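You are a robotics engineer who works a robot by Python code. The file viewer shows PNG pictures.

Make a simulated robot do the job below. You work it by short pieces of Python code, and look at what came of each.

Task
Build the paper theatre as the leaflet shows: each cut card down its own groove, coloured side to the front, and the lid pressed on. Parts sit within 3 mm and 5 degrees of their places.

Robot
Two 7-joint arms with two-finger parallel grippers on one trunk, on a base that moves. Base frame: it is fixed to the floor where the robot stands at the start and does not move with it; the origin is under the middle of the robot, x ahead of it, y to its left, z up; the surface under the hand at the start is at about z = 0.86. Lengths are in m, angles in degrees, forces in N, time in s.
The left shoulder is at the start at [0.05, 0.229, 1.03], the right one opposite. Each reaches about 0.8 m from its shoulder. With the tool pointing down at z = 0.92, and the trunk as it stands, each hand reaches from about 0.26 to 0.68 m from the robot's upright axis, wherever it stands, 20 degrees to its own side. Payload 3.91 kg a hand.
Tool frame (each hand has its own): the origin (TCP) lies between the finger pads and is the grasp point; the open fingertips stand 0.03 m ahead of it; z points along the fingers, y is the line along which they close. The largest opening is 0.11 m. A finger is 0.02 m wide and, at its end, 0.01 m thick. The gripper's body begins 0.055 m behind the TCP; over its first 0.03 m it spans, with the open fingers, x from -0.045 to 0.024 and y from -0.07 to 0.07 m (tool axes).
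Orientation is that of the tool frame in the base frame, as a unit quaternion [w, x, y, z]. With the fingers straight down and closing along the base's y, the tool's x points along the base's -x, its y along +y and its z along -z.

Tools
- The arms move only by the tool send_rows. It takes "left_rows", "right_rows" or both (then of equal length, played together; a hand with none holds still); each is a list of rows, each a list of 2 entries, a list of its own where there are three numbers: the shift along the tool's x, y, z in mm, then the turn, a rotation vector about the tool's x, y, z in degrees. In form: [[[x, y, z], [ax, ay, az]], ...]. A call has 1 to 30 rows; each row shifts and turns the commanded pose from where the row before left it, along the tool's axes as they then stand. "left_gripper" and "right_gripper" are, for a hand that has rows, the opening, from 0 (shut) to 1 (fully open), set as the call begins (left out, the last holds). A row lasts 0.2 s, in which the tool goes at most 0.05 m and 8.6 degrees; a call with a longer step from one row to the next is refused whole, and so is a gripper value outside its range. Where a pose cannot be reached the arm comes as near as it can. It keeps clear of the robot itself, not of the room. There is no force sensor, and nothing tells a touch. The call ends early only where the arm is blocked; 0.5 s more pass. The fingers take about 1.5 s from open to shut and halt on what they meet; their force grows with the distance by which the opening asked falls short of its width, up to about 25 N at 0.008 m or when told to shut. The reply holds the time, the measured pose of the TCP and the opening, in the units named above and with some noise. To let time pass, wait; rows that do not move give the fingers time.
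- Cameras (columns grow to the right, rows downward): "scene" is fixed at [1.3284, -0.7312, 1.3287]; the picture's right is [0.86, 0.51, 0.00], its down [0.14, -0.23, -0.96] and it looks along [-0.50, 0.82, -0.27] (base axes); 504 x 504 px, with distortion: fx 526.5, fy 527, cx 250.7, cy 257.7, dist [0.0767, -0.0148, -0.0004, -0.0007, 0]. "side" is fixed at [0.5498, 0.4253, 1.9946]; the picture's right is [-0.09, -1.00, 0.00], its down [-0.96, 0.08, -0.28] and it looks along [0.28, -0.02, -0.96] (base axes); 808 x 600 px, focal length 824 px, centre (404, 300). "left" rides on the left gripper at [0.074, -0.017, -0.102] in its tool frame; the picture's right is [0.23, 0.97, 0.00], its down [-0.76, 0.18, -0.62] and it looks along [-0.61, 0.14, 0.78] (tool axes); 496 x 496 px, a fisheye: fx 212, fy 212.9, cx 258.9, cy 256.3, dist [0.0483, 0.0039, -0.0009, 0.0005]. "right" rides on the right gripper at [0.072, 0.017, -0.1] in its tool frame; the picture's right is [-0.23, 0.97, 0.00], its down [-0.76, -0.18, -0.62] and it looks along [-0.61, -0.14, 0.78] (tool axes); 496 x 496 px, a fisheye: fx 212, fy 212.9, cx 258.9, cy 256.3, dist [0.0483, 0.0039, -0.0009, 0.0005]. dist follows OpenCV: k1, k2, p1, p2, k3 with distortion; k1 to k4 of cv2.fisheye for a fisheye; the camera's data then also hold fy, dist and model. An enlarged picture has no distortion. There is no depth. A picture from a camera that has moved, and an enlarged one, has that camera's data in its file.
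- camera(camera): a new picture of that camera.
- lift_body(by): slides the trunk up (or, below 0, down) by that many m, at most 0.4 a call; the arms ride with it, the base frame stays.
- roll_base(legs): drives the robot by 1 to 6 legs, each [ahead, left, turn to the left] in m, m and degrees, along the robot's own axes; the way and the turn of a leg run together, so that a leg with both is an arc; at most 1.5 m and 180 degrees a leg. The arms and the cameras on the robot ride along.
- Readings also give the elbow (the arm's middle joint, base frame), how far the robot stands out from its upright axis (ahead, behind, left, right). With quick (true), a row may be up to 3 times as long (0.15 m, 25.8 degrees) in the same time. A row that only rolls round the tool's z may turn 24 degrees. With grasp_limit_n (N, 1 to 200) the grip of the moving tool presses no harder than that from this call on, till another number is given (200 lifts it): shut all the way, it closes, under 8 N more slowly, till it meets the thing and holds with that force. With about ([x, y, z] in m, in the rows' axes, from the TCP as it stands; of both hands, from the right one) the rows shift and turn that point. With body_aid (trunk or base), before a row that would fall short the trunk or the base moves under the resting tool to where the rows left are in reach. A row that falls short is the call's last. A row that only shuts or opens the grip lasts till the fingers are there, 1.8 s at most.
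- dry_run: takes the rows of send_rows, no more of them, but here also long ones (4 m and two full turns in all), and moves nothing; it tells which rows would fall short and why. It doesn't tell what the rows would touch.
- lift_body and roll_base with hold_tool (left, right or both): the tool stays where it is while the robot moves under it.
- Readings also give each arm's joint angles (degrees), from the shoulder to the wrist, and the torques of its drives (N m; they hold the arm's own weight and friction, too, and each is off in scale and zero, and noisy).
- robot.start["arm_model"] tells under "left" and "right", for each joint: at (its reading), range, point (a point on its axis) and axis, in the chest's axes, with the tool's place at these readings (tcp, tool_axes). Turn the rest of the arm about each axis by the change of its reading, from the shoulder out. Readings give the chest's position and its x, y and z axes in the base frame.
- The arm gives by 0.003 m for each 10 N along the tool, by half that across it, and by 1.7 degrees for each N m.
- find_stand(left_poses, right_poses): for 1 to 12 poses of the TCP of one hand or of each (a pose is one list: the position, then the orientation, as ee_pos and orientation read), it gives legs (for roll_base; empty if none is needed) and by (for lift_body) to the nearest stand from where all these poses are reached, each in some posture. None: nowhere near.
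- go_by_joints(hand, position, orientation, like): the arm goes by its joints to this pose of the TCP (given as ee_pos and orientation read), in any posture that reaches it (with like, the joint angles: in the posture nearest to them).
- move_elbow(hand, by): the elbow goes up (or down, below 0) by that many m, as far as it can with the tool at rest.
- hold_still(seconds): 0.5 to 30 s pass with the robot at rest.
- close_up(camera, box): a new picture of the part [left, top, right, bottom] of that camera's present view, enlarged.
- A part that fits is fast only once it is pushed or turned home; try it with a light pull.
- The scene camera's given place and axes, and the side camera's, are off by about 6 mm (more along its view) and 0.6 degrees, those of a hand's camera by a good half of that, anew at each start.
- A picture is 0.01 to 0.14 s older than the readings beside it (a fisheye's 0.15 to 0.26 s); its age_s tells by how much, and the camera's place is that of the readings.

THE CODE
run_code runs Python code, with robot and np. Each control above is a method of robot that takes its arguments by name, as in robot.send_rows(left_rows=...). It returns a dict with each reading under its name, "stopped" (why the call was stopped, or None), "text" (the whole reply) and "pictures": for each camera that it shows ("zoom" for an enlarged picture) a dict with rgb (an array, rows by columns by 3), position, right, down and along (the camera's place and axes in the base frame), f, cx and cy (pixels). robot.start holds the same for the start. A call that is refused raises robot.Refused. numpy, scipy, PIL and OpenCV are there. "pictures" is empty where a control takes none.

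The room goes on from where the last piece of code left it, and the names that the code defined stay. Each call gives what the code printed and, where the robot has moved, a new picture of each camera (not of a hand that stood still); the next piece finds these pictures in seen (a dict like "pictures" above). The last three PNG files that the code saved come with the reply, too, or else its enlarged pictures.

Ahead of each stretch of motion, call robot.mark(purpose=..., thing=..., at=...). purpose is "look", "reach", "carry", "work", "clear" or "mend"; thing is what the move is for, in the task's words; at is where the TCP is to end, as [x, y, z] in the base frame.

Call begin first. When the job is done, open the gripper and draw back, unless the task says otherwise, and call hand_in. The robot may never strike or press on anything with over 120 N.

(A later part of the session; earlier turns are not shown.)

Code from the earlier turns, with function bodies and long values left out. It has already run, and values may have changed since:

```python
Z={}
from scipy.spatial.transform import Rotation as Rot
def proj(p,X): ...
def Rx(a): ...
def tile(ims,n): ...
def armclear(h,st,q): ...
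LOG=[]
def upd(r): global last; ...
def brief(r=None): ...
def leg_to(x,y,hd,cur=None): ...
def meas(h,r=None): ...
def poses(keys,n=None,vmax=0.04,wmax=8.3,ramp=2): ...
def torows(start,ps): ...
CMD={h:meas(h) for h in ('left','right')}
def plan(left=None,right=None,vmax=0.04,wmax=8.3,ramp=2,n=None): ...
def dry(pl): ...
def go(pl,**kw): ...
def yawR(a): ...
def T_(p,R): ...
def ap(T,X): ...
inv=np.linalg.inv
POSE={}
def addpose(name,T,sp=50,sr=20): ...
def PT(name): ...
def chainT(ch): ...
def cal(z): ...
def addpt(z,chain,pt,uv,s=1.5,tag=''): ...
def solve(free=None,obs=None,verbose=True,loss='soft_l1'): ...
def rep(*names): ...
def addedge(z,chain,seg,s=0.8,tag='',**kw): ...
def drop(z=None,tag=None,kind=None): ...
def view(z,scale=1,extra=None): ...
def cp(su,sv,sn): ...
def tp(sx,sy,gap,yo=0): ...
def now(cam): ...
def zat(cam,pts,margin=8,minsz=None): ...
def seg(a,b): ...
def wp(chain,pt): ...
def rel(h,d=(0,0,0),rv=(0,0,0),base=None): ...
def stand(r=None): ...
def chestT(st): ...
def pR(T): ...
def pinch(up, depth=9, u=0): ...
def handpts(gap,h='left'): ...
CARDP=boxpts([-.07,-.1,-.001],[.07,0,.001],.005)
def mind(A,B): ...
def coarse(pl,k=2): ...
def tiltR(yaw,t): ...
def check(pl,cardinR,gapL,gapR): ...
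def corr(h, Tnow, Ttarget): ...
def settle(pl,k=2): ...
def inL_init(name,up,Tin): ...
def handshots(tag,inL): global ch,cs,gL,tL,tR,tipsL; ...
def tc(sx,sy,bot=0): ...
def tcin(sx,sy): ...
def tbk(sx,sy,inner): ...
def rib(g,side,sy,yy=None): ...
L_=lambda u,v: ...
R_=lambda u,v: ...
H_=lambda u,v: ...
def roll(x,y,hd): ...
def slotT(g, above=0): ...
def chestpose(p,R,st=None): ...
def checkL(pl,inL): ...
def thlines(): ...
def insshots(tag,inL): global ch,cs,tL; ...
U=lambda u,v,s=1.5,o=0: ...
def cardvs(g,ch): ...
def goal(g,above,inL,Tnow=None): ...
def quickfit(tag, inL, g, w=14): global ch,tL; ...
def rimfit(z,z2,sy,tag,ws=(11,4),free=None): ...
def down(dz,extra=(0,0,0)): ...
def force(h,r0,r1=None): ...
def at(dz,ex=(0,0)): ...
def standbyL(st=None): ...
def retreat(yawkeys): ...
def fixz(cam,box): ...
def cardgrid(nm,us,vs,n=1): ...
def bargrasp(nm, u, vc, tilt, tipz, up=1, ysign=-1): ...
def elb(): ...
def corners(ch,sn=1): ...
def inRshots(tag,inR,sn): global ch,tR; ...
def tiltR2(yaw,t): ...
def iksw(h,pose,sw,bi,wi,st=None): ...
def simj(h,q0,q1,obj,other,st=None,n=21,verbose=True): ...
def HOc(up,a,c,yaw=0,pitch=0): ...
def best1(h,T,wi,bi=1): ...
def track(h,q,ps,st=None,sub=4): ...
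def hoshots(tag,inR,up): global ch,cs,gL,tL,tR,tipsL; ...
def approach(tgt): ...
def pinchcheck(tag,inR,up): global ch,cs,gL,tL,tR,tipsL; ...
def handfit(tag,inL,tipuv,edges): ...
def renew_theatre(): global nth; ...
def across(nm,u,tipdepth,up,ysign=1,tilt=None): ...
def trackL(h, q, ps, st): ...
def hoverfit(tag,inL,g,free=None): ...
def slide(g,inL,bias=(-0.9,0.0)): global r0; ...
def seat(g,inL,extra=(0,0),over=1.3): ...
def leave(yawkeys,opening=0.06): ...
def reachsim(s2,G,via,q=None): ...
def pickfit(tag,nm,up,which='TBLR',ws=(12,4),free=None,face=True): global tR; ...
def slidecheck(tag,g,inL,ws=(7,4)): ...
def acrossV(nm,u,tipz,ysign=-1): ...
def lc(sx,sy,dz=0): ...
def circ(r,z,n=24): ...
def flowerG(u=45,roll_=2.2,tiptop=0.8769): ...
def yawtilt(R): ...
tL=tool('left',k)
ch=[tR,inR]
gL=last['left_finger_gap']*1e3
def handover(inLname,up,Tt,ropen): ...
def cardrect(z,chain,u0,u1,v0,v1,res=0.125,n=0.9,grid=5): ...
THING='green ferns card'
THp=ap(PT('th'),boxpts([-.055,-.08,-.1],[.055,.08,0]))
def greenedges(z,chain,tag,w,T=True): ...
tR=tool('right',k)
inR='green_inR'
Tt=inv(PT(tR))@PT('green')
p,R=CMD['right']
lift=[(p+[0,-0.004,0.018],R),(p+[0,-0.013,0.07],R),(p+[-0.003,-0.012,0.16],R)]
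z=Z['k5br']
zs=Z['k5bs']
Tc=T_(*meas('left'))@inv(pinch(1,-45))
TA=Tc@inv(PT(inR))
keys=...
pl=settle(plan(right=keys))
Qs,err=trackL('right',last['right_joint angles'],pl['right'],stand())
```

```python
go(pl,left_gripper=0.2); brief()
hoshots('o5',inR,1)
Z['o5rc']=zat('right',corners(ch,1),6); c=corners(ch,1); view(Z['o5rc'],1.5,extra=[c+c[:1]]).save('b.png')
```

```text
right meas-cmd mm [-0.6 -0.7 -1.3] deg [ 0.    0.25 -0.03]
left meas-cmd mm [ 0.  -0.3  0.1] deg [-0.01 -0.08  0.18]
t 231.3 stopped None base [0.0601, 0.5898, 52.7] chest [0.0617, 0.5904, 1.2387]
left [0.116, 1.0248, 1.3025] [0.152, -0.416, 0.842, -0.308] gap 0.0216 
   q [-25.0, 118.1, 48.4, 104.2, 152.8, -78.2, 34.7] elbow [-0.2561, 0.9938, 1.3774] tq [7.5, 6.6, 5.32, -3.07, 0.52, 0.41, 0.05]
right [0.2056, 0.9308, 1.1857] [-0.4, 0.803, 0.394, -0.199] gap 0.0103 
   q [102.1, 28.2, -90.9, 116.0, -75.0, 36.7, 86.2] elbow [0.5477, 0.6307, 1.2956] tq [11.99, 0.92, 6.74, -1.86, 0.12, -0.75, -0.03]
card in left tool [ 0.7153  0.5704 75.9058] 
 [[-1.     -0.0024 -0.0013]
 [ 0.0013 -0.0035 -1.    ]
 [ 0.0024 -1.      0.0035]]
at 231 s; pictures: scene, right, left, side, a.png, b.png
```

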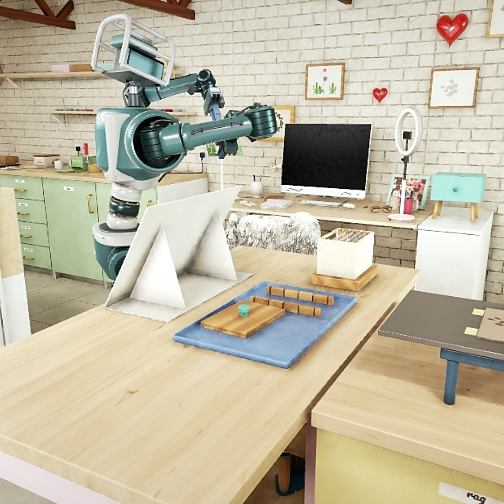

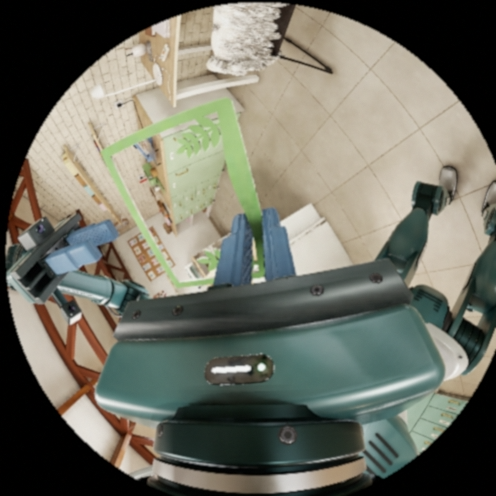

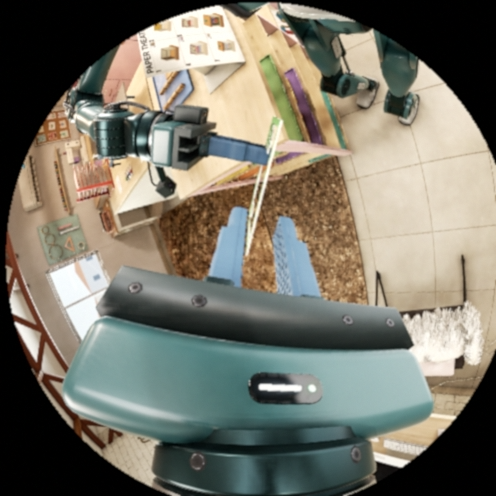

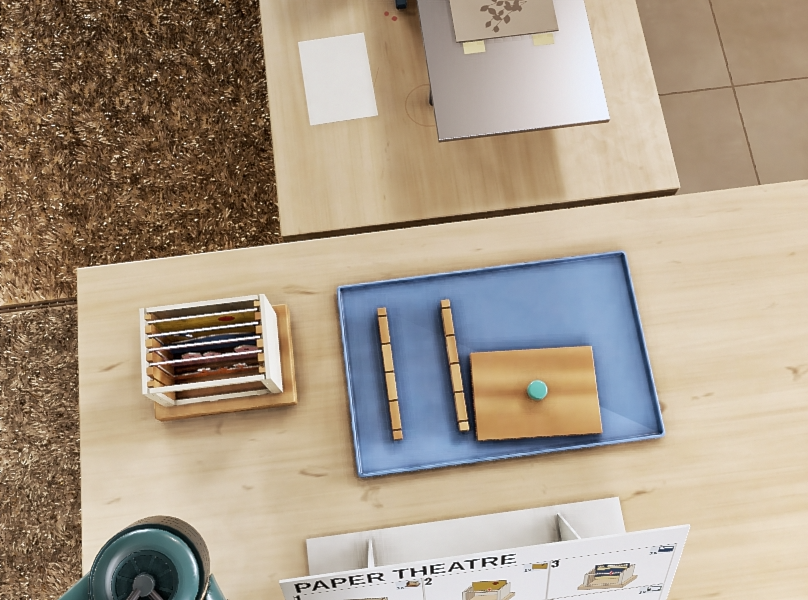

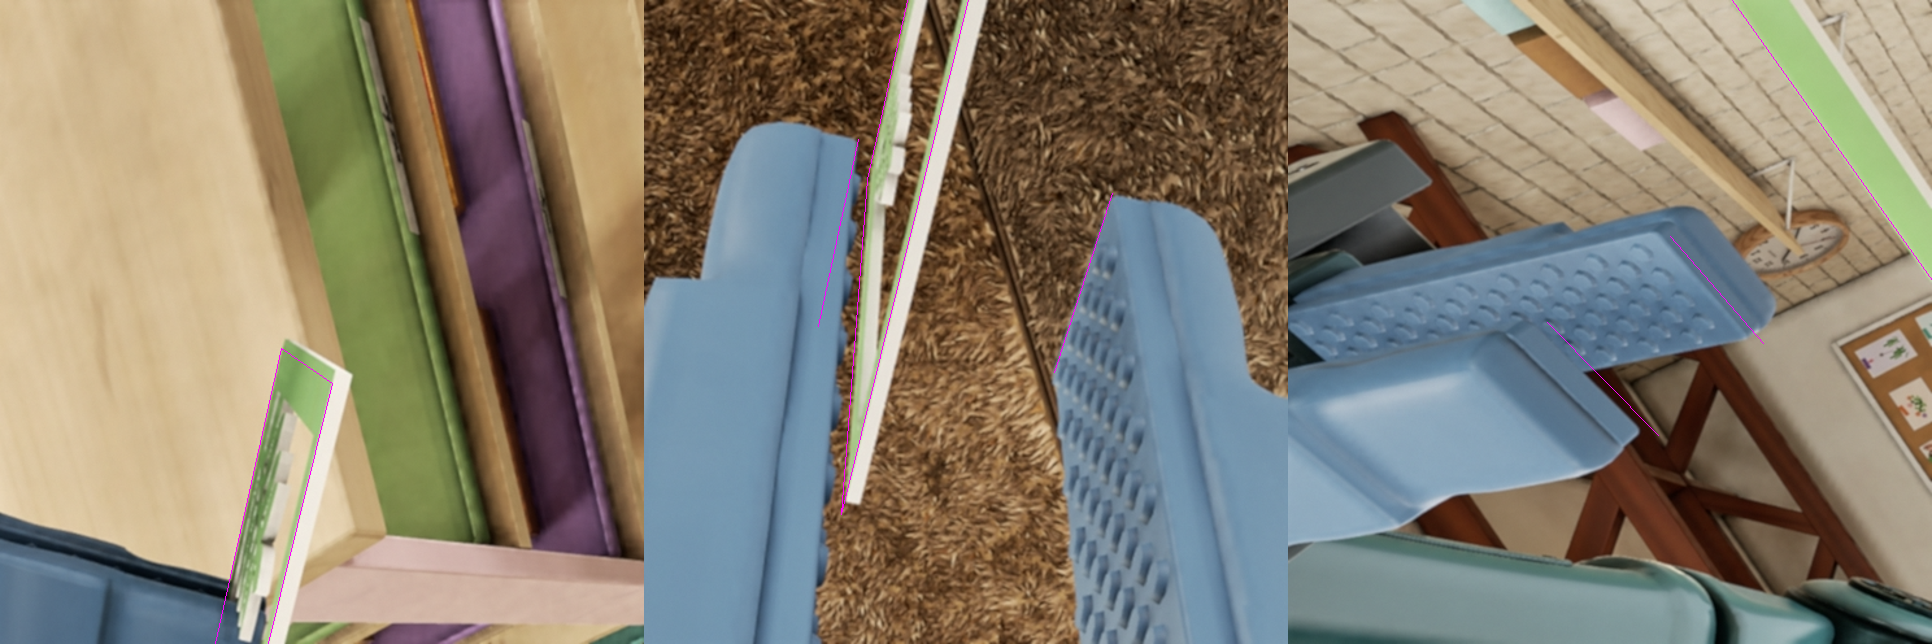

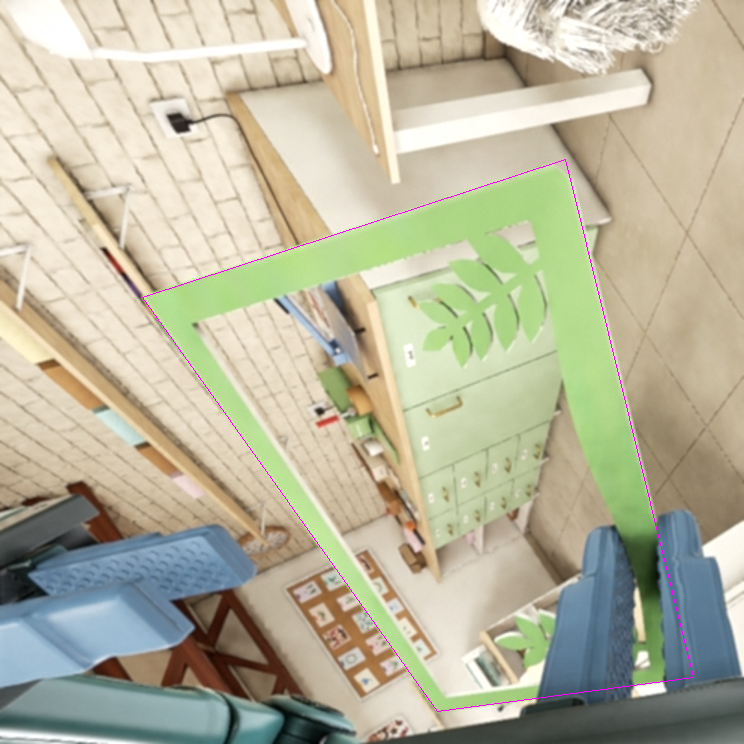

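```python
Tt=inv(PT(tL))@chainT(ch); s=1 if Tt[0,0]>0 else -1; ny=1 if Tt[1,2]>0 else -1; print(s,ny)
za=Z['o5la']; zb=Z['o5lb']; zr=Z['o5ra']
for sx,sy,uv in ((1,1,(1751,339)),(-1,1,(1662,226)),(1,-1,(1641,430))):
    addpt(zr,[tL],tp(sx,sy,gL),U(*uv,1.3,1288),3,'o5 tip')
addpt(za,ch,cp(s,0,ny),U(353,374,1.3),2,'o5 corner'); addpt(zb,ch,cp(-s,0,ny),U(861,505,1.3,644),2,'o5 corner')
solve(free=[tL,tR],verbose=False)
addedge(za,ch,seg(cp(s,0,ny),cp(-s,0,ny)),w=5,t0=0.015,t1=0.15,tag='o5e T',chan=[0,0,1]); addedge(zb,ch,seg(cp(s,0,ny),cp(-s,0,ny)),w=5,t0=0.5,t1=0.95,tag='o5e T2')
addedge(zb,ch,seg(cp(s,1,-ny),cp(-s,1,-ny)),w=5,t0=0.65,t1=0.95,tag='o5e B2')
solve(free=[tL,tR,inR])
Tt=inv(PT(tL))@chainT(ch); print(Tt[:3,3]*1e3,'\n',Tt[:3,:3]); rep(tL,tR,inR)
cs=corners(ch,1); tipsL=[wp([tL],tp(sx,sy,gL)) for sy in(1,-1) for sx in(1,-1)]
ex=[cs+cs[:1],tipsL[:2],tipsL[2:]]
tile([view(za,1.3,extra=ex),view(zb,1.3,extra=ex),view(zr,1.3,extra=ex)],3).save('a.png')
tgt=corr('left',PT(tL),chainT(ch)@pinch(1,9))
print((inv(T_(*CMD['left']))@T_(*tgt))[:3,3]*1e3, Rot.from_matrix(CMD['left'][1].T@tgt[1]).as_rotvec(degrees=True))
```

```text
-1 -1
rms 0.58 n 15
[ 2.1671  1.0029 76.7024] 
 [[-1.     -0.0025 -0.0026]
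 [ 0.0026 -0.0005 -1.    ]
 [ 0.0025 -1.      0.0005]]
left@75 x [-0.72 -0.17 -0.41  0.01 -0.    0.01] sd [1.03 0.94 0.98 0.11 0.11 0.11] pos [0.1163 1.0255 1.3029]
right@75 x [-0.72  0.42  0.15  0.   -0.01 -0.01] sd [1.03 0.98 0.94 0.11 0.11 0.11] pos [0.2053 0.9301 1.1853]
green_inR x [-0.29  0.3  -0.2  -0.45  0.24  0.22] sd [0.18 0.27 0.29 0.18 0.15 0.15] pos [ 0.019  -0.0947  0.0287]
[ 2.1144  0.9923 55.7025] [-0.0291  0.1439 -0.1475]
at 231 s; pictures: a.png
```

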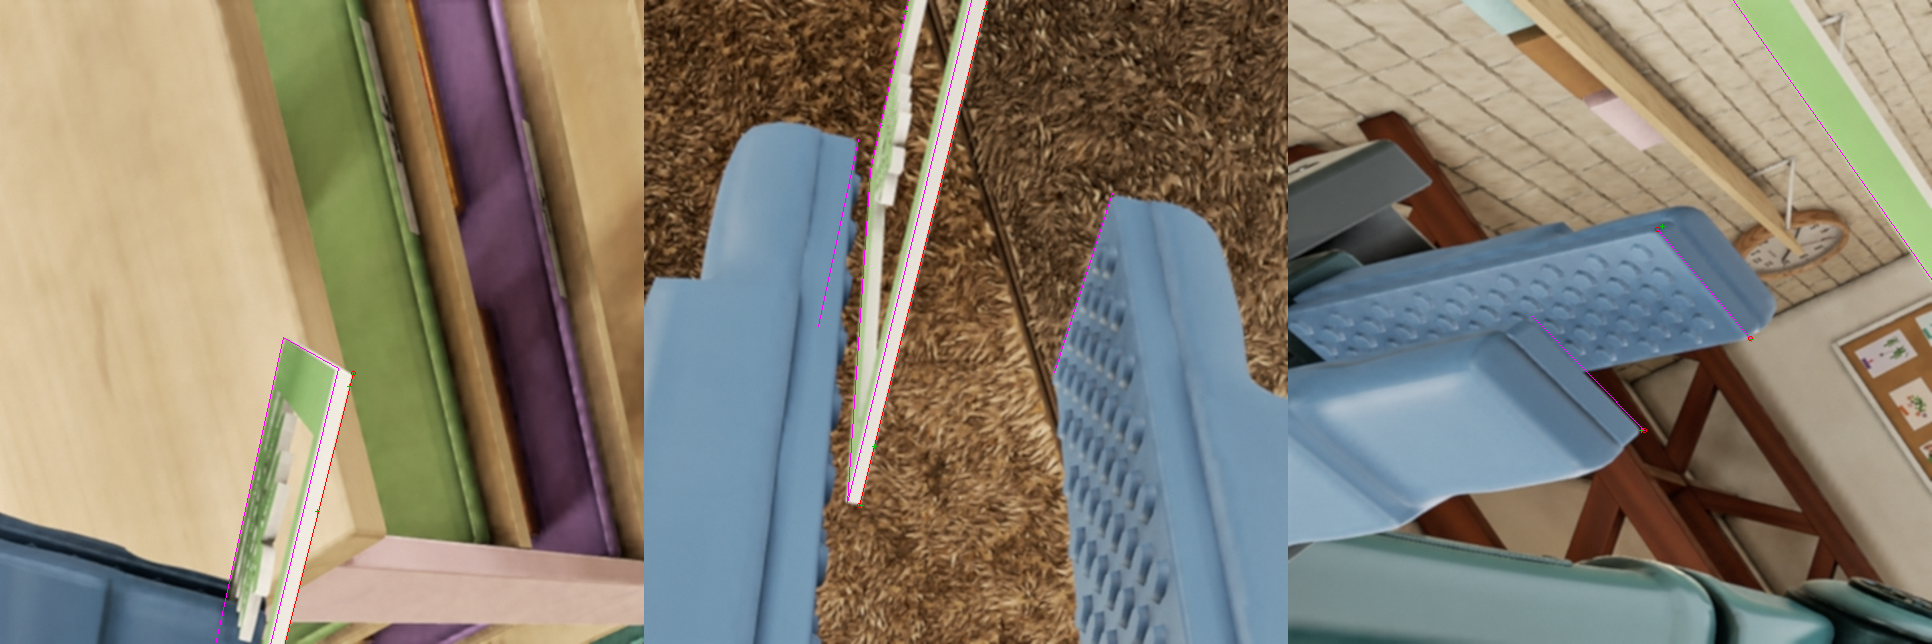

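```python
tgt=corr('left',PT(tL),chainT(ch)@pinch(1,8.5)); pl=approach(tgt)
assert 'every row is in reach' in robot.dry_run(left_rows=torows(CMD['left'],pl['left']))['text']
robot.mark(purpose='reach',thing=THING,at=tgt[0].round(3).tolist())
go(pl,left_gripper=0.12); brief()
Tt=pinchcheck('p5',inR,1)
print([(i,LOG[i]['left_finger_gap']) for i in range(18,26)])
```

```text
left meas-cmd mm [-0.8 -1.3 -1.2] deg [ 0.14 -0.23  0.16]
t 232.9 stopped None base [0.0601, 0.5898, 52.7] chest [0.0618, 0.5904, 1.2387]
left [0.1415, 1.0009, 1.2583] [0.152, -0.416, 0.842, -0.308] gap 0.0129 
   q [-28.3, 119.1, 46.8, 112.1, 150.7, -67.6, 35.7] elbow [-0.2418, 1.0012, 1.3767] tq [7.62, 6.03, 5.65, -3.06, 0.48, 0.32, 0.08]
right [0.206, 0.931, 1.1859] [-0.4, 0.803, 0.394, -0.199] gap 0.0103 
   q [102.1, 28.2, -90.9, 115.9, -75.0, 36.8, 86.1] elbow [0.5458, 0.6305, 1.2965] tq [11.41, 0.36, 6.51, -1.5, 0.05, -0.84, -0.01]
rms 0.2 n 3
card in left tool [-1.2205 -2.4932 20.0345] 
 [[-1.     -0.0043 -0.0021]
 [ 0.0021 -0.0018 -1.    ]
 [ 0.0043 -1.      0.0018]]
[(18, 0.0013), (19, 0.0012), (20, 0.0012), (21, 0.0013), (22, 0.0012), (23, 0.0012), (24, 0.004), (25, 0.004)]
at 233 s; pictures: scene, left, side, a.png
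```

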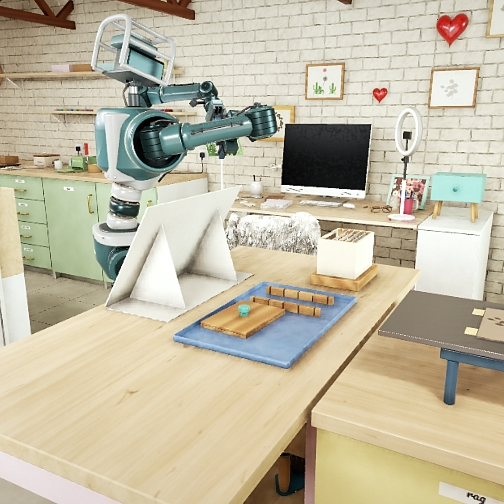

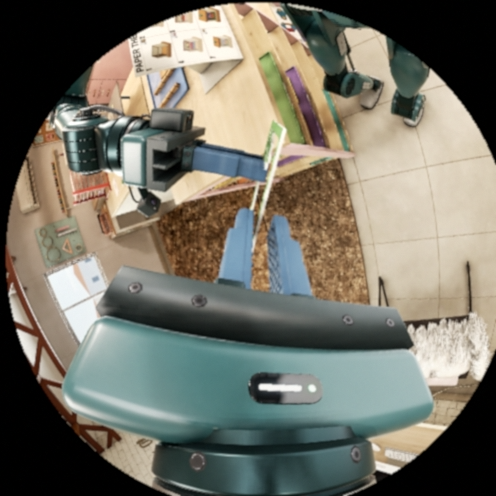

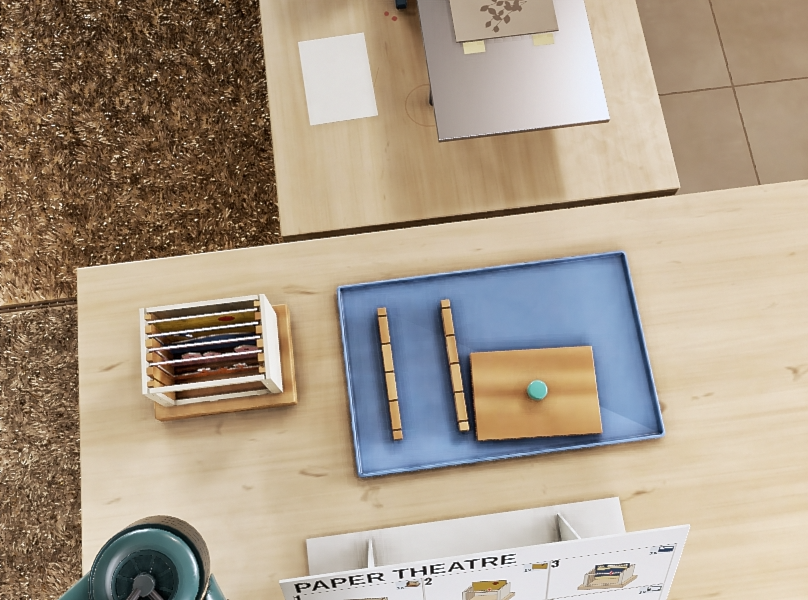

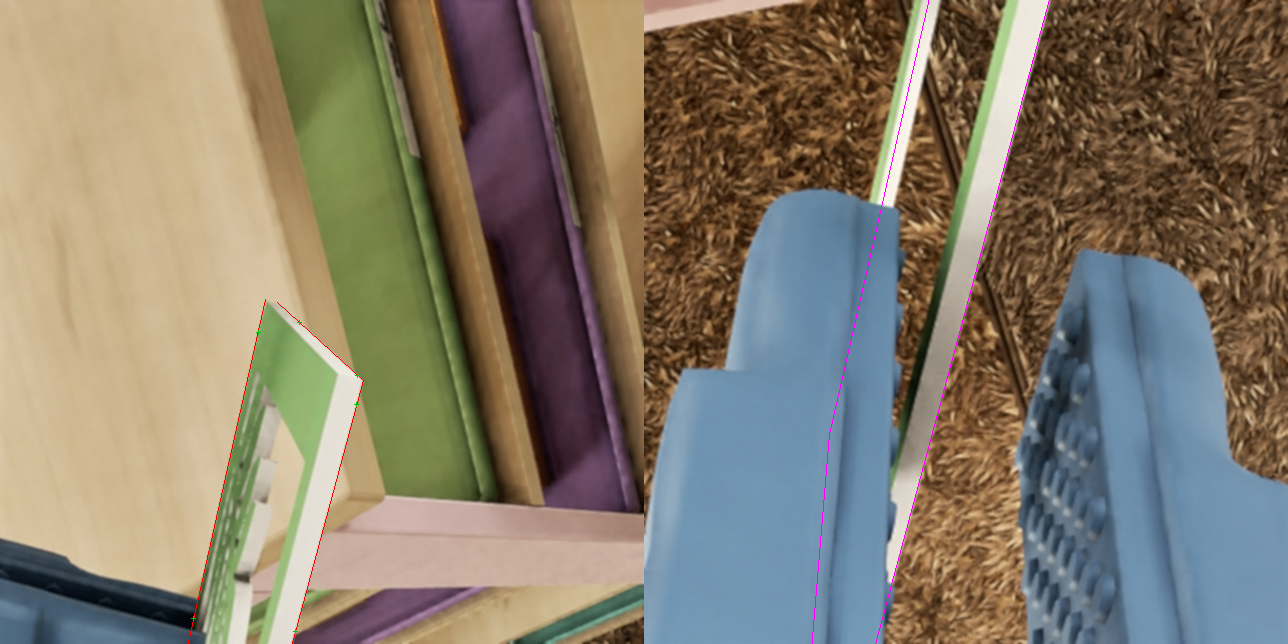

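```python
go({'left':[rel('left',(0,-1.8,-1.2))]})
Tt=pinchcheck('p5b',inR,1)
if abs(Tt[1,3])<0.0018 and 0.0195<Tt[2,3]<0.024:
    inL='green_inL'
    handover(inL,1,Tt,0.17)
    handshots('h5',inL)
    z=Z['h5ra']; uv=proj(cal(z),np.array([wp([tL],tp(sx,-1,gL)) for sx in (1,-1)])); print(uv)
    view(z,2.4).save('b.png')
```

```text
left meas-cmd mm [ 1.4 -1.1  0.2] deg [ 0.14 -0.23  0.16]
  no edge p5b T
  no edge p5b T
rms 2.6 n 2
  big p5b B [-1.9  3.7]
card in left tool [-2.7275  1.1403 20.9515] 
 [[-1.     -0.0042  0.0001]
 [-0.0001 -0.0007 -1.    ]
 [ 0.0042 -1.      0.0007]]
left meas-cmd mm [ 1.4 -1.1  0.3] deg [ 0.14 -0.23  0.16]
left gap 0.001
right meas-cmd mm [ 0.8 -2.  -0.4] deg [ 0.    0.25 -0.03]
t 236.4 stopped None base [0.0601, 0.5898, 52.7] chest [0.0617, 0.5905, 1.2387]
left [0.1441, 1.0007, 1.2618] [0.152, -0.416, 0.842, -0.308] gap 0.0009 
   q [-28.1, 119.4, 47.0, 112.0, 151.0, -67.9, 36.0] elbow [-0.2432, 0.9989, 1.3785] tq [7.69, 6.52, 5.65, -2.98, 0.49, 0.39, 0.03]
right [0.245, 0.9004, 1.2228] [-0.4, 0.803, 0.394, -0.199] gap 0.0181 
   q [103.1, 37.2, -85.0, 118.9, -66.3, 43.7, 80.0] elbow [0.5638, 0.5868, 1.3005] tq [10.6, -0.5, 6.1, -2.06, 0.11, -0.85, 0.01]
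[[299.5242 331.9122]
 [233.304  207.0444]]
at 236 s; pictures: scene, right, left, side, a.png, b.png
```

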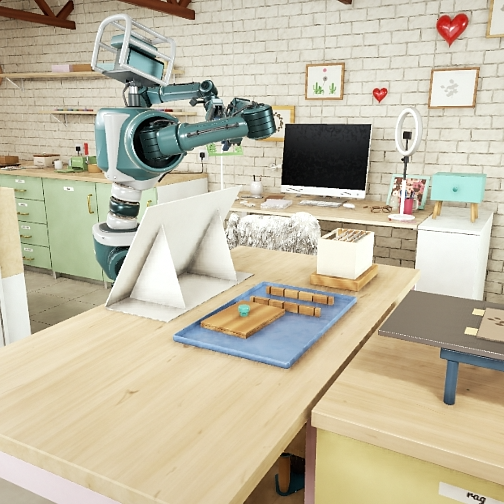

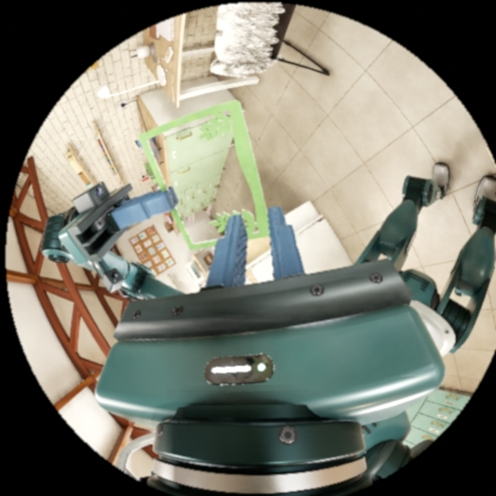

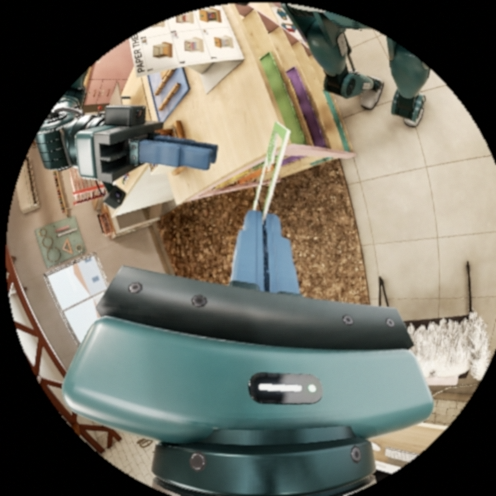

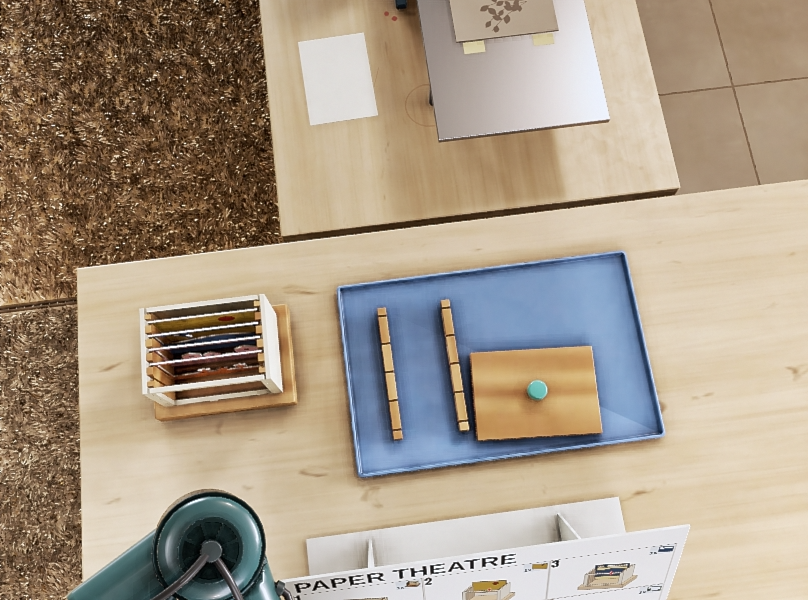

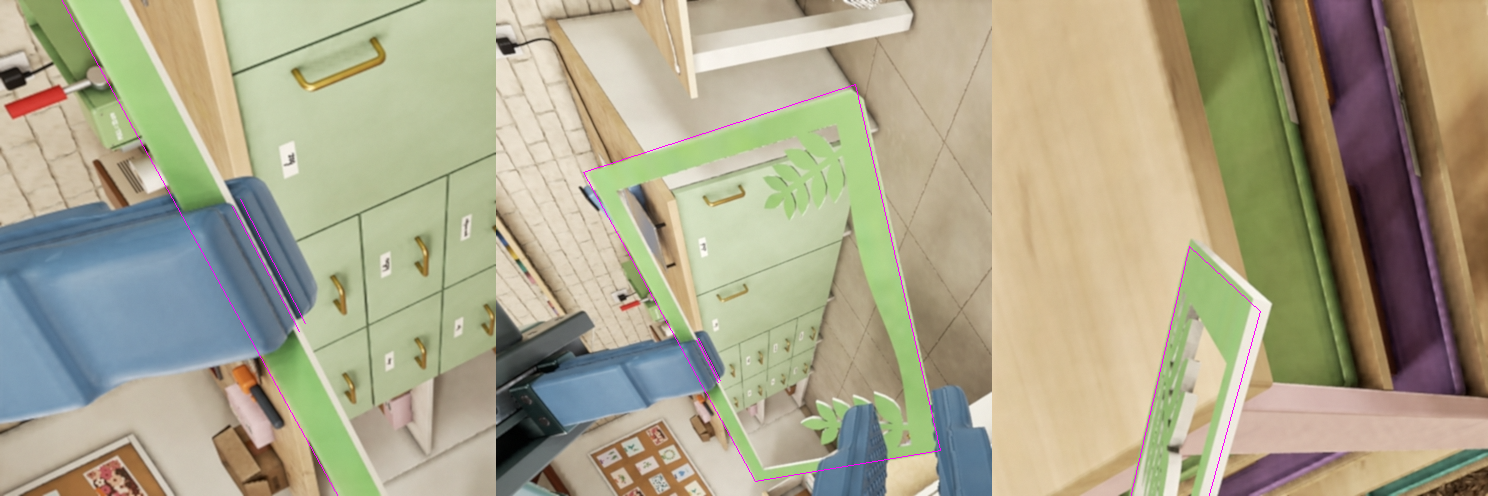

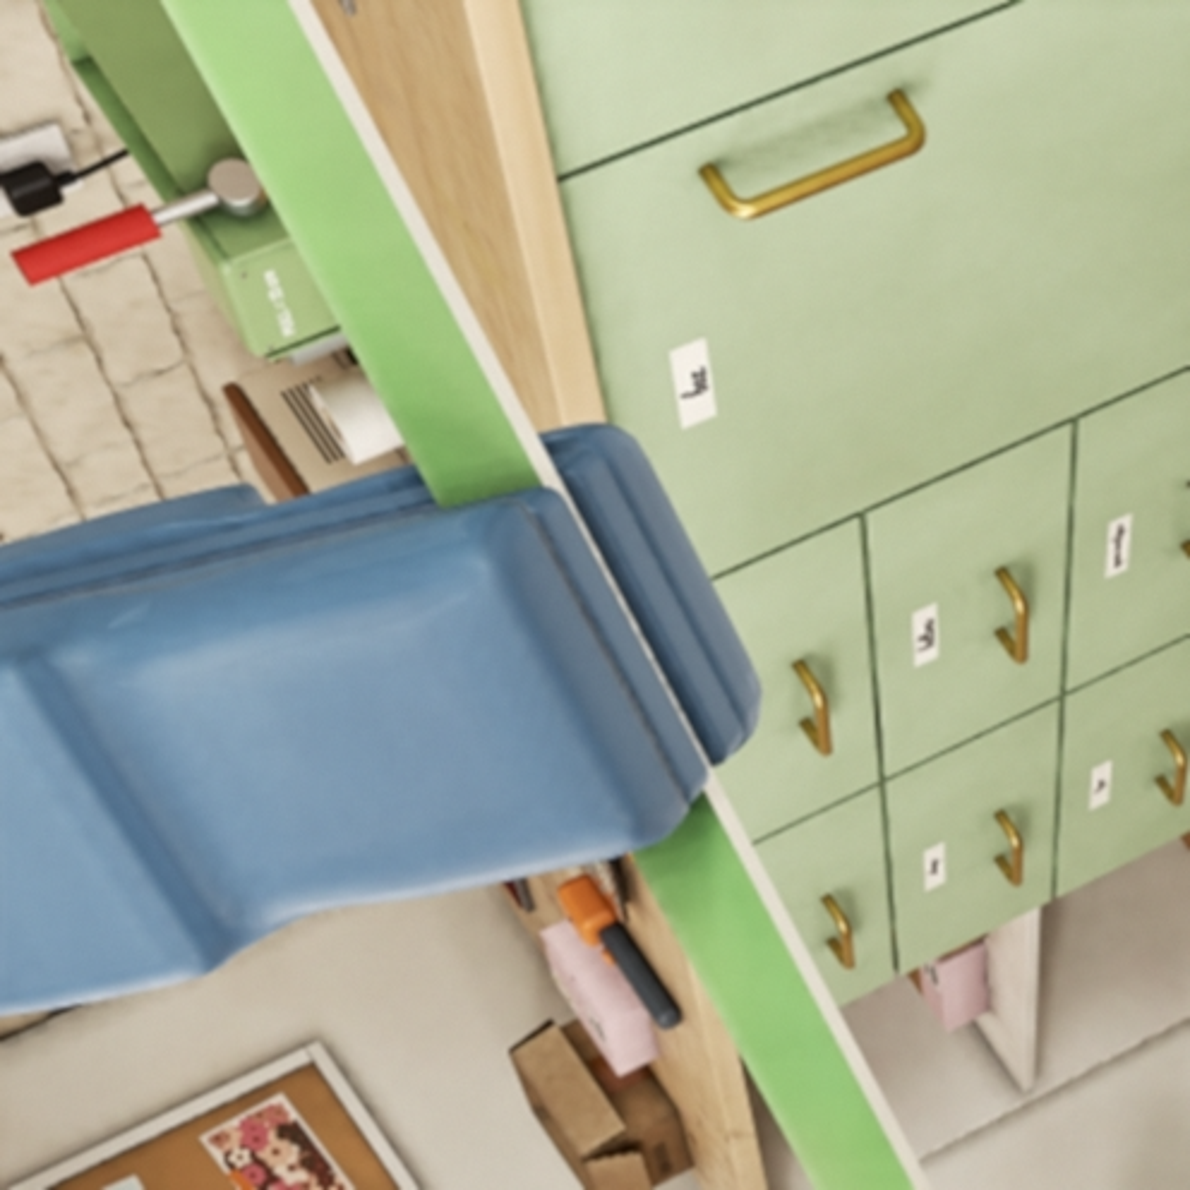

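```python
drop(tag='p5b')
handfit('h5',inL,{1:(295.4,323.7),-1:(230.4,203)},edges=[((1,0),(-1,0),0.03,0.15),((1,0),(-1,0),0.68,0.92),((1,1),(-1,1),0.15,0.65),((1,0),(1,1),0.1,0.85),((-1,0),(-1,1),0.05,0.3)])
```

```text
rms 2.14 n 10
  big h5 tipL [1.7 9.8]
  big h5 e rb [3.3 2.8]
  big h5 e rb [ 3.  -2.1]
  big h5 e rb [-2.3 -2.1]
  big h5 e rb [0.4 2.4]
green_inL x [-0.05 -0.57  0.31  0.23 -0.31 -0.27] sd [0.12 0.59 0.21 0.08 0.2  0.12] pos [-0.0027 -0.0003  0.0215]
[[-1.     -0.0046  0.0054]
 [-0.0053 -0.0041 -1.    ]
 [ 0.0047 -1.      0.0041]]
at 236 s; pictures: a.png
```

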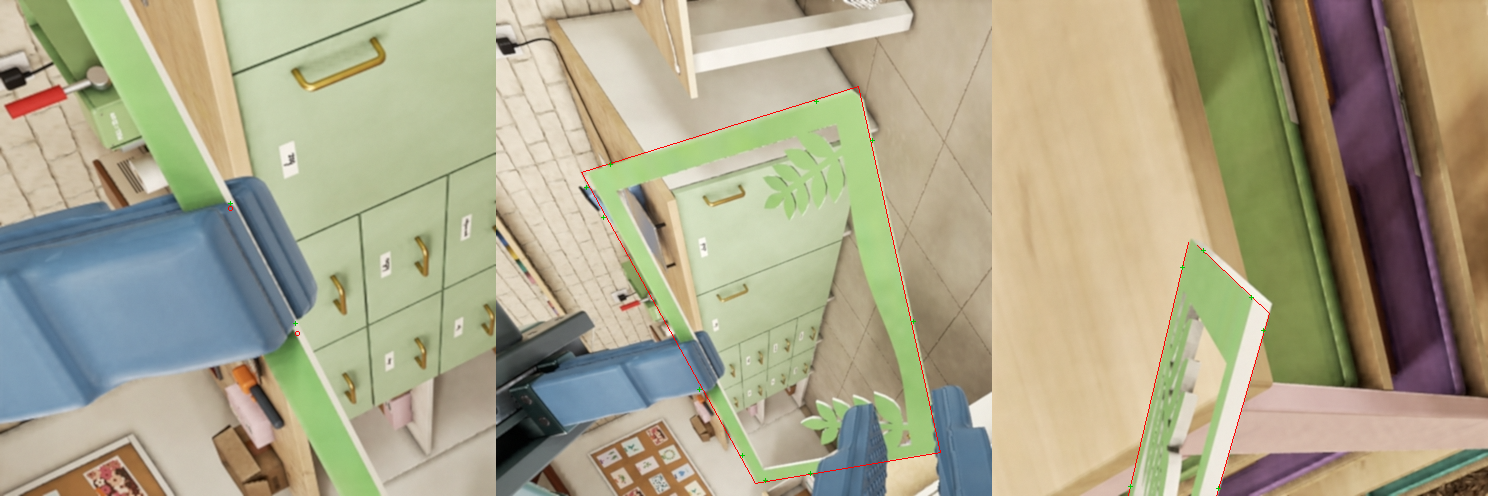

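```python
drop(tag='h5 e'); fr=[inL,tL,tR]; s=-1; ny=-1; z=Z['h5la']
addpt(z,ch,cp(s,0,ny),(279.5,303.5),1.5,'h5 c'); addpt(Z['h5rb'],ch,cp(1,0,1),(584-496,174),1.5,'h5 c')
solve(free=fr,verbose=False)
for w in (4,3):
    drop(tag='h5 e')
    for a,b,t0,t1 in [((1,0),(-1,0),0.68,0.92),((1,1),(-1,1),0.15,0.65),((1,0),(1,1),0.1,0.85),((-1,0),(-1,1),0.05,0.3)]:
        addedge(Z['h5rb'],ch,seg(cp(*a,-ny),cp(*b,-ny)),w=w,t0=t0,t1=t1,tag='h5 e rb',chan=[-1,1,0])
    addedge(z,ch,seg(cp(s,0,ny),cp(-s,0,ny)),w=w,t0=0.02,t1=0.3,tag='h5 e T',chan=[0,0,1]); addedge(z,ch,seg(cp(s,1,-ny),cp(-s,1,-ny)),w=w,t0=0.04,t1=0.4,tag='h5 e B',chan=[1,0,0])
    addedge(z,ch,seg(cp(s,0,ny),cp(s,1,ny)),w=w,t0=0.05,t1=0.6,tag='h5 e side',chan=[0,0,1])
    solve(free=fr,verbose=(w==3))
rep(inL); print(PT(inL)[:3,:3])
tile([view(Z['h5ra']),view(Z['h5rb']),view(Z['h5la'])],3).save('a.png')
```

```text
rms 0.39 n 11
green_inL x [-0.92 -1.    0.02  0.19 -0.11 -0.27] sd [0.07 0.39 0.15 0.07 0.15 0.13] pos [-0.0018 -0.      0.022 ]
[[-1.     -0.0047  0.0019]
 [-0.0019 -0.0033 -1.    ]
 [ 0.0047 -1.      0.0033]]
at 236 s; pictures: a.png
```

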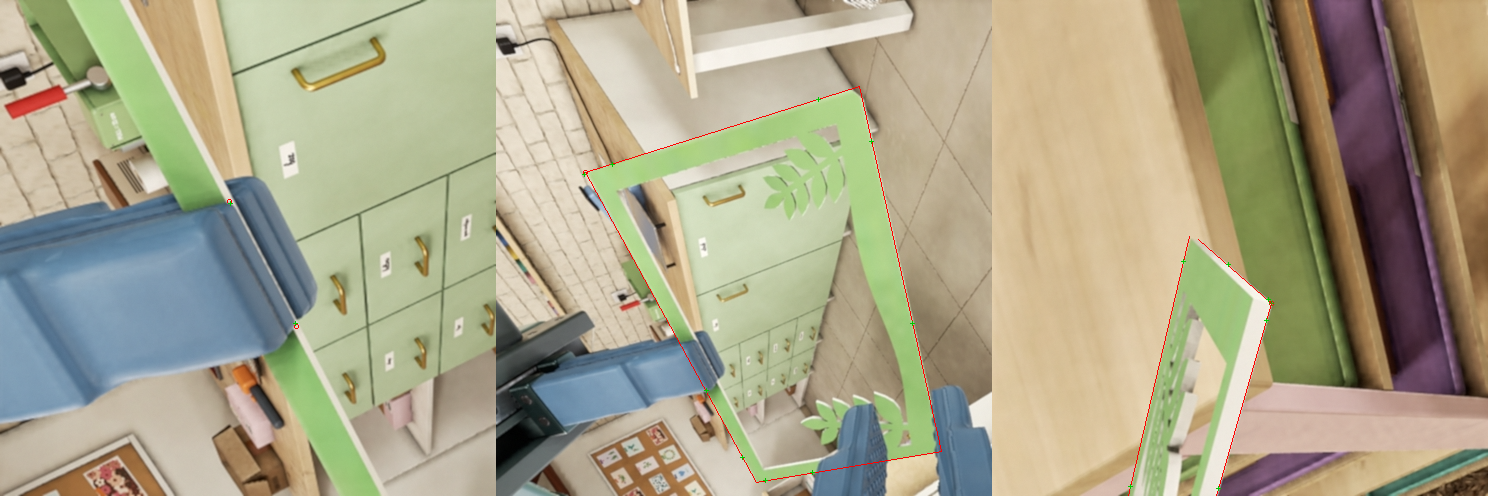

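```python
hov=pR(slotT(4,116)@inv(PT(inL))); print(hov[0],yawtilt(hov[1]))
HOc=inv(chestT(stand()))@T_(*meas('left')); ql=last['left_joint angles']
def lidG(T,yaw,tip=1.5,above=0):   # tool on the knob of a lid whose top centre is T
    a=np.degrees(np.arctan2(T[1,0],T[0,0])); return T[:3,3]+[0,0,(30+tip+above)*1e-3],yawR(a+yaw)
LT=PT('th')@T_([0,0,0.005],np.eye(3))
def simall(s2,yaw):
    s=tuple(s2)+tuple(stand()[3:]); p0,R0=pR(chestT(s)@HOc); dy=s2[1]-0.615
    keys=[(p0,R0),(np.array([0.52,0.37+dy*0.8,1.29]),yawR(22)@Rx(18)),(np.array([0.67,0.48+dy*0.4,1.27]),yawR(12)),(np.array([hov[0][0]-0.02,0.63,1.175]),yawR(4)),hov]
    out=[]; q=ql
    seat_=(hov[0]-[0,0,0.116],hov[1]); GL=lidG(PT('lid'),yaw); GT=lidG(LT,yaw)
    for ks in (keys,[hov,seat_],[seat_,(seat_[0]+[0,-0.01,0.06],seat_[1]),(np.array([0.745,0.42,1.06]),yawR(yaw/2)),(GL[0]+[0,0.01,0.07],GL[1]),GL],[GL,(GL[0]+[0,0.01,0.08],GL[1]),(np.array([0.78,0.48,1.085]),GT[1]),(GT[0]+[0,0,0.04],GT[1]),GT]):
        Qs,err=trackL('left',q,poses(ks),s); q=Qs[-1]; out.append((q.round().astype(int).tolist(),round(err,4),round(min(armclear('left',s,x) for x in Qs),3)))
    return out
for s2 in [(0.055,0.43,-65),(0.055,0.43,-58),(0.055,0.47,-65),(0.055,0.38,-60),(0.055,0.43,-70)]:
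    print(s2)
    for o in simall(s2,0): print('    ',o)
```

```text
[0.7742 0.6584 1.1272] (np.float64(2.3), np.float64(0.2), np.float64(-0.3))
(0.055, 0.43, -65)
     ([66, 121, -72, 68, 102, -92, -73], np.float64(0.0), np.float64(0.095))
     ([74, 118, -94, 70, 104, -75, -73], np.float64(0.0), np.float64(0.13))
     ([59, 67, -72, 67, 83, -76, -27], np.float64(0.0), np.float64(-0.001))
     ([73, 111, -91, 57, 104, -80, -78], np.float64(0.0), np.float64(0.003))
(0.055, 0.43, -58)
     ([54, 113, -60, 68, 104, -91, -70], np.float64(0.0), np.float64(0.095))
     ([57, 109, -82, 70, 109, -72, -71], np.float64(0.0), np.float64(0.143))
     ([57, 52, -58, 59, 71, -84, -31], np.float64(0.0), np.float64(-0.036))
     ([55, 102, -74, 57, 106, -79, -76], np.float64(0.0), np.float64(-0.032))
(0.055, 0.47, -65)
     ([63, 119, -69, 72, 104, -91, -67], np.float64(0.0), np.float64(0.095))
     ([68, 116, -91, 74, 106, -73, -67], np.float64(0.0), np.float64(0.145))
     ([59, 58, -66, 59, 78, -80, -28], np.float64(0.0), np.float64(-0.017))
     ([67, 110, -86, 62, 106, -78, -72], np.float64(0.0), np.float64(-0.012))
(0.055, 0.38, -60)
     ([62, 116, -68, 62, 103, -92, -79], np.float64(0.0), np.float64(0.095))
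     ([69, 113, -92, 64, 108, -75, -80], np.float64(0.0), np.float64(0.122))
     ([57, 66, -68, 70, 81, -77, -29], np.float64(0.0), np.float64(-0.007))
     ([67, 105, -87, 49, 107, -80, -85], np.float64(0.0), np.float64(-0.004))
(0.055, 0.43, -70)
     ([73, 126, -76, 67, 100, -94, -76], np.float64(0.0), np.float64(0.095))
     ([83, 125, -98, 68, 99, -79, -75], np.float64(0.0), np.float64(0.117))
     ([64, 76, -84, 72, 90, -70, -26], np.float64(0.0), np.float64(0.022))
     ([84, 117, -95, 55, 98, -83, -81], np.float64(0.0), np.float64(0.025))
at 236 s; pictures: none, as the robot has not moved
```

```python
for s2 in [(0.055,0.40,-72),(0.055,0.40,-78),(0.055,0.36,-70),(0.055,0.36,-76),(0.055,0.44,-76),(0.055,0.44,-82)]:
    print(s2)
    for o in simall(s2,0): print('    ',o)
```

```text
(0.055, 0.4, -72)
     ([76, 129, -78, 61, 97, -96, -82], np.float64(0.0), np.float64(0.095))
     ([89, 128, -98, 63, 95, -82, -82], np.float64(0.0), np.float64(0.097))
     ([70, 84, -94, 77, 94, -66, -27], np.float64(0.0), np.float64(0.038))
     ([90, 120, -96, 48, 94, -86, -87], np.float64(0.0), np.float64(0.041))
(0.055, 0.4, -78)
     ([81, 135, -78, 56, 93, -98, -87], np.float64(0.0), np.float64(0.095))
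     ([94, 135, -96, 58, 89, -86, -86], np.float64(0.0), np.float64(0.077))
     ([81, 93, -109, 80, 96, -63, -28], np.float64(0.0), np.float64(0.049))
     ([95, 126, -92, 43, 86, -89, -92], np.float64(0.0), np.float64(0.05))
(0.055, 0.36, -70)
     ([76, 126, -77, 54, 96, -96, -89], np.float64(0.0), np.float64(0.095))
     ([90, 126, -98, 56, 95, -83, -88], np.float64(0.0), np.float64(0.08))
     ([71, 87, -97, 80, 93, -65, -29], np.float64(0.0), np.float64(0.042))
     ([91, 117, -96, 40, 93, -86, -95], np.float64(0.0), np.float64(0.045))
(0.055, 0.36, -76)
     ([80, 132, -78, 49, 92, -98, -94], np.float64(0.0), np.float64(0.095))
     ([95, 132, -95, 51, 89, -87, -93], np.float64(0.0), np.float64(0.057))
     ([83, 96, -111, 83, 94, -63, -30], np.float64(0.0), np.float64(0.05))
     ([96, 121, -92, 32, 86, -89, -101], np.float64(0.0), np.float64(0.039))
(0.055, 0.44, -76)
     ([78, 133, -78, 65, 96, -96, -78], np.float64(0.0), np.float64(0.095))
     ([90, 132, -97, 67, 93, -83, -77], np.float64(0.0), np.float64(0.104))
     ([72, 84, -97, 74, 95, -66, -26], np.float64(0.0), np.float64(0.039))
     ([92, 124, -95, 54, 91, -87, -83], np.float64(0.0), np.float64(0.041))
(0.055, 0.44, -82)
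     ([83, 138, -78, 61, 91, -99, -82], np.float64(0.0), np.float64(0.092))
     ([96, 139, -94, 63, 86, -88, -82], np.float64(0.0), np.float64(0.084))
     ([85, 93, -113, 77, 97, -63, -27], np.float64(0.0), np.float64(0.048))
     ([97, 130, -91, 49, 83, -91, -88], np.float64(0.0), np.float64(0.047))
at 236 s; pictures: none, as the robot has not moved
```

```python
print(leg_to(0.055,0.43,-72),'card low z',ap(T_(*meas('left'))@PT(inL),CARDP)[:,2].min(),'right hand low',ap(T_(*meas('right')),handpts(0.018,'right'))[:,2].min())
robot.mark(purpose='carry',thing=THING,at=hov[0].round(3).tolist())
roll(0.055,0.43,-72)
for h in CMD: CMD[h]=meas(h)
keys=[(np.array([0.50,0.20,1.29]),yawR(18)@Rx(18)),(np.array([0.67,0.40,1.27]),yawR(10)),(np.array([hov[0][0]-0.015,0.625,1.18]),yawR(4)),hov]
pl=settle(plan(left=keys)); print(len(pl['left'])); checkL(pl,PT(inL))
Qs,err=trackL('left',last['left_joint angles'],pl['left'],stand()); print(np.round(Qs[::3]),Qs[-1].round(),round(err,4),round(min(armclear('left',stand(),q) for q in Qs),3))
print(robot.dry_run(left_rows=torows(CMD['left'],pl['left']))['text'][:300])
```

```text
[0.0267315145680039, -0.19458830500144786, -124.7] card low z 1.1675975785568637 right hand low 1.1895459400627824
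left meas-cmd [-4.2  2.9 -1. ] [ 0.26 -0.22  0.46]
right meas-cmd [-5.1  2.3 -2.1] [-0.01  0.21  0.38]
t 240.9 stopped stopped in leg 1: the robot was blocked (the scanner: something stands in the base's way); the commanded pose is now the measured one base [0.0791, 0.5753, 40.3] chest [0.0785, 0.5778, 1.2396]
left [0.2441, 0.9628, 1.2606] [0.119, -0.325, 0.882, -0.321] gap 0.0009 
   q [-28.2, 119.5, 47.0, 111.9, 151.0, -67.8, 35.9] elbow [-0.1345, 1.0435, 1.3792] tq [7.83, 6.35, 5.62, -3.21, 0.52, 0.4, 0.05]
right [0.3209, 0.8433, 1.2211] [-0.418, 0.84, 0.308, -0.156] gap 0.0181 
   q [103.1, 37.2, -85.0, 118.9, -66.3, 43.6, 80.1] elbow [0.5688, 0.4678, 1.3003] tq [10.98, -0.02, 6.19, -1.94, 0.08, -0.8, 0.0]
42
leaflet, theatre, other hand [0.041 0.015 0.   ]
[[ -28.  120.   47.  114.  151.  -67.   37.]
 [ -26.  128.   54.  125.  156.  -57.   43.]
 [ -35.  142.   76.  128.  153.  -48.   57.]
 [ 185.    9.  205.  122.  389. -288. -194.]
 [ 185.    9.  205.  124.  389. -288. -205.]
 [ 185.    6.  205.  125.  389. -288. -219.]
 [ 185.    6.  205.  126.  389. -288. -237.]
 [ 185.    6.  205.  124.  389. -288. -258.]
 [ 192.    6.  205.  120.  389. -288. -274.]
 [ 183.    6.  205.  111.  389. -288. -279.]
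 [ 171.    6.  205.  100.  389. -288. -286.]
 [ 156.    6.  205.   90.  389. -288. -292.]
 [ 141.    6.  205.   78.  389. -288. -300.]
 [ 131.    6.  205.   70.  378. -288. -301.]] [ 131.    6.  205.   70.  378. -288. -301.] 0.6503 0.279
Traceback (most recent call last):
  File "code160", line 8, in <module>
    print(robot.dry_run(left_rows=torows(CMD['left'],pl['left']))['text'][:300])
          ~~~~~~~~~~~~~^^^^^^^^^^^^^^^^^^^^^^^^^^^^^^^^^^^^^^^^^^
Refused: the rows must be a list of 1 to 30 entries
at 241 s; pictures: scene, right, left, side
```

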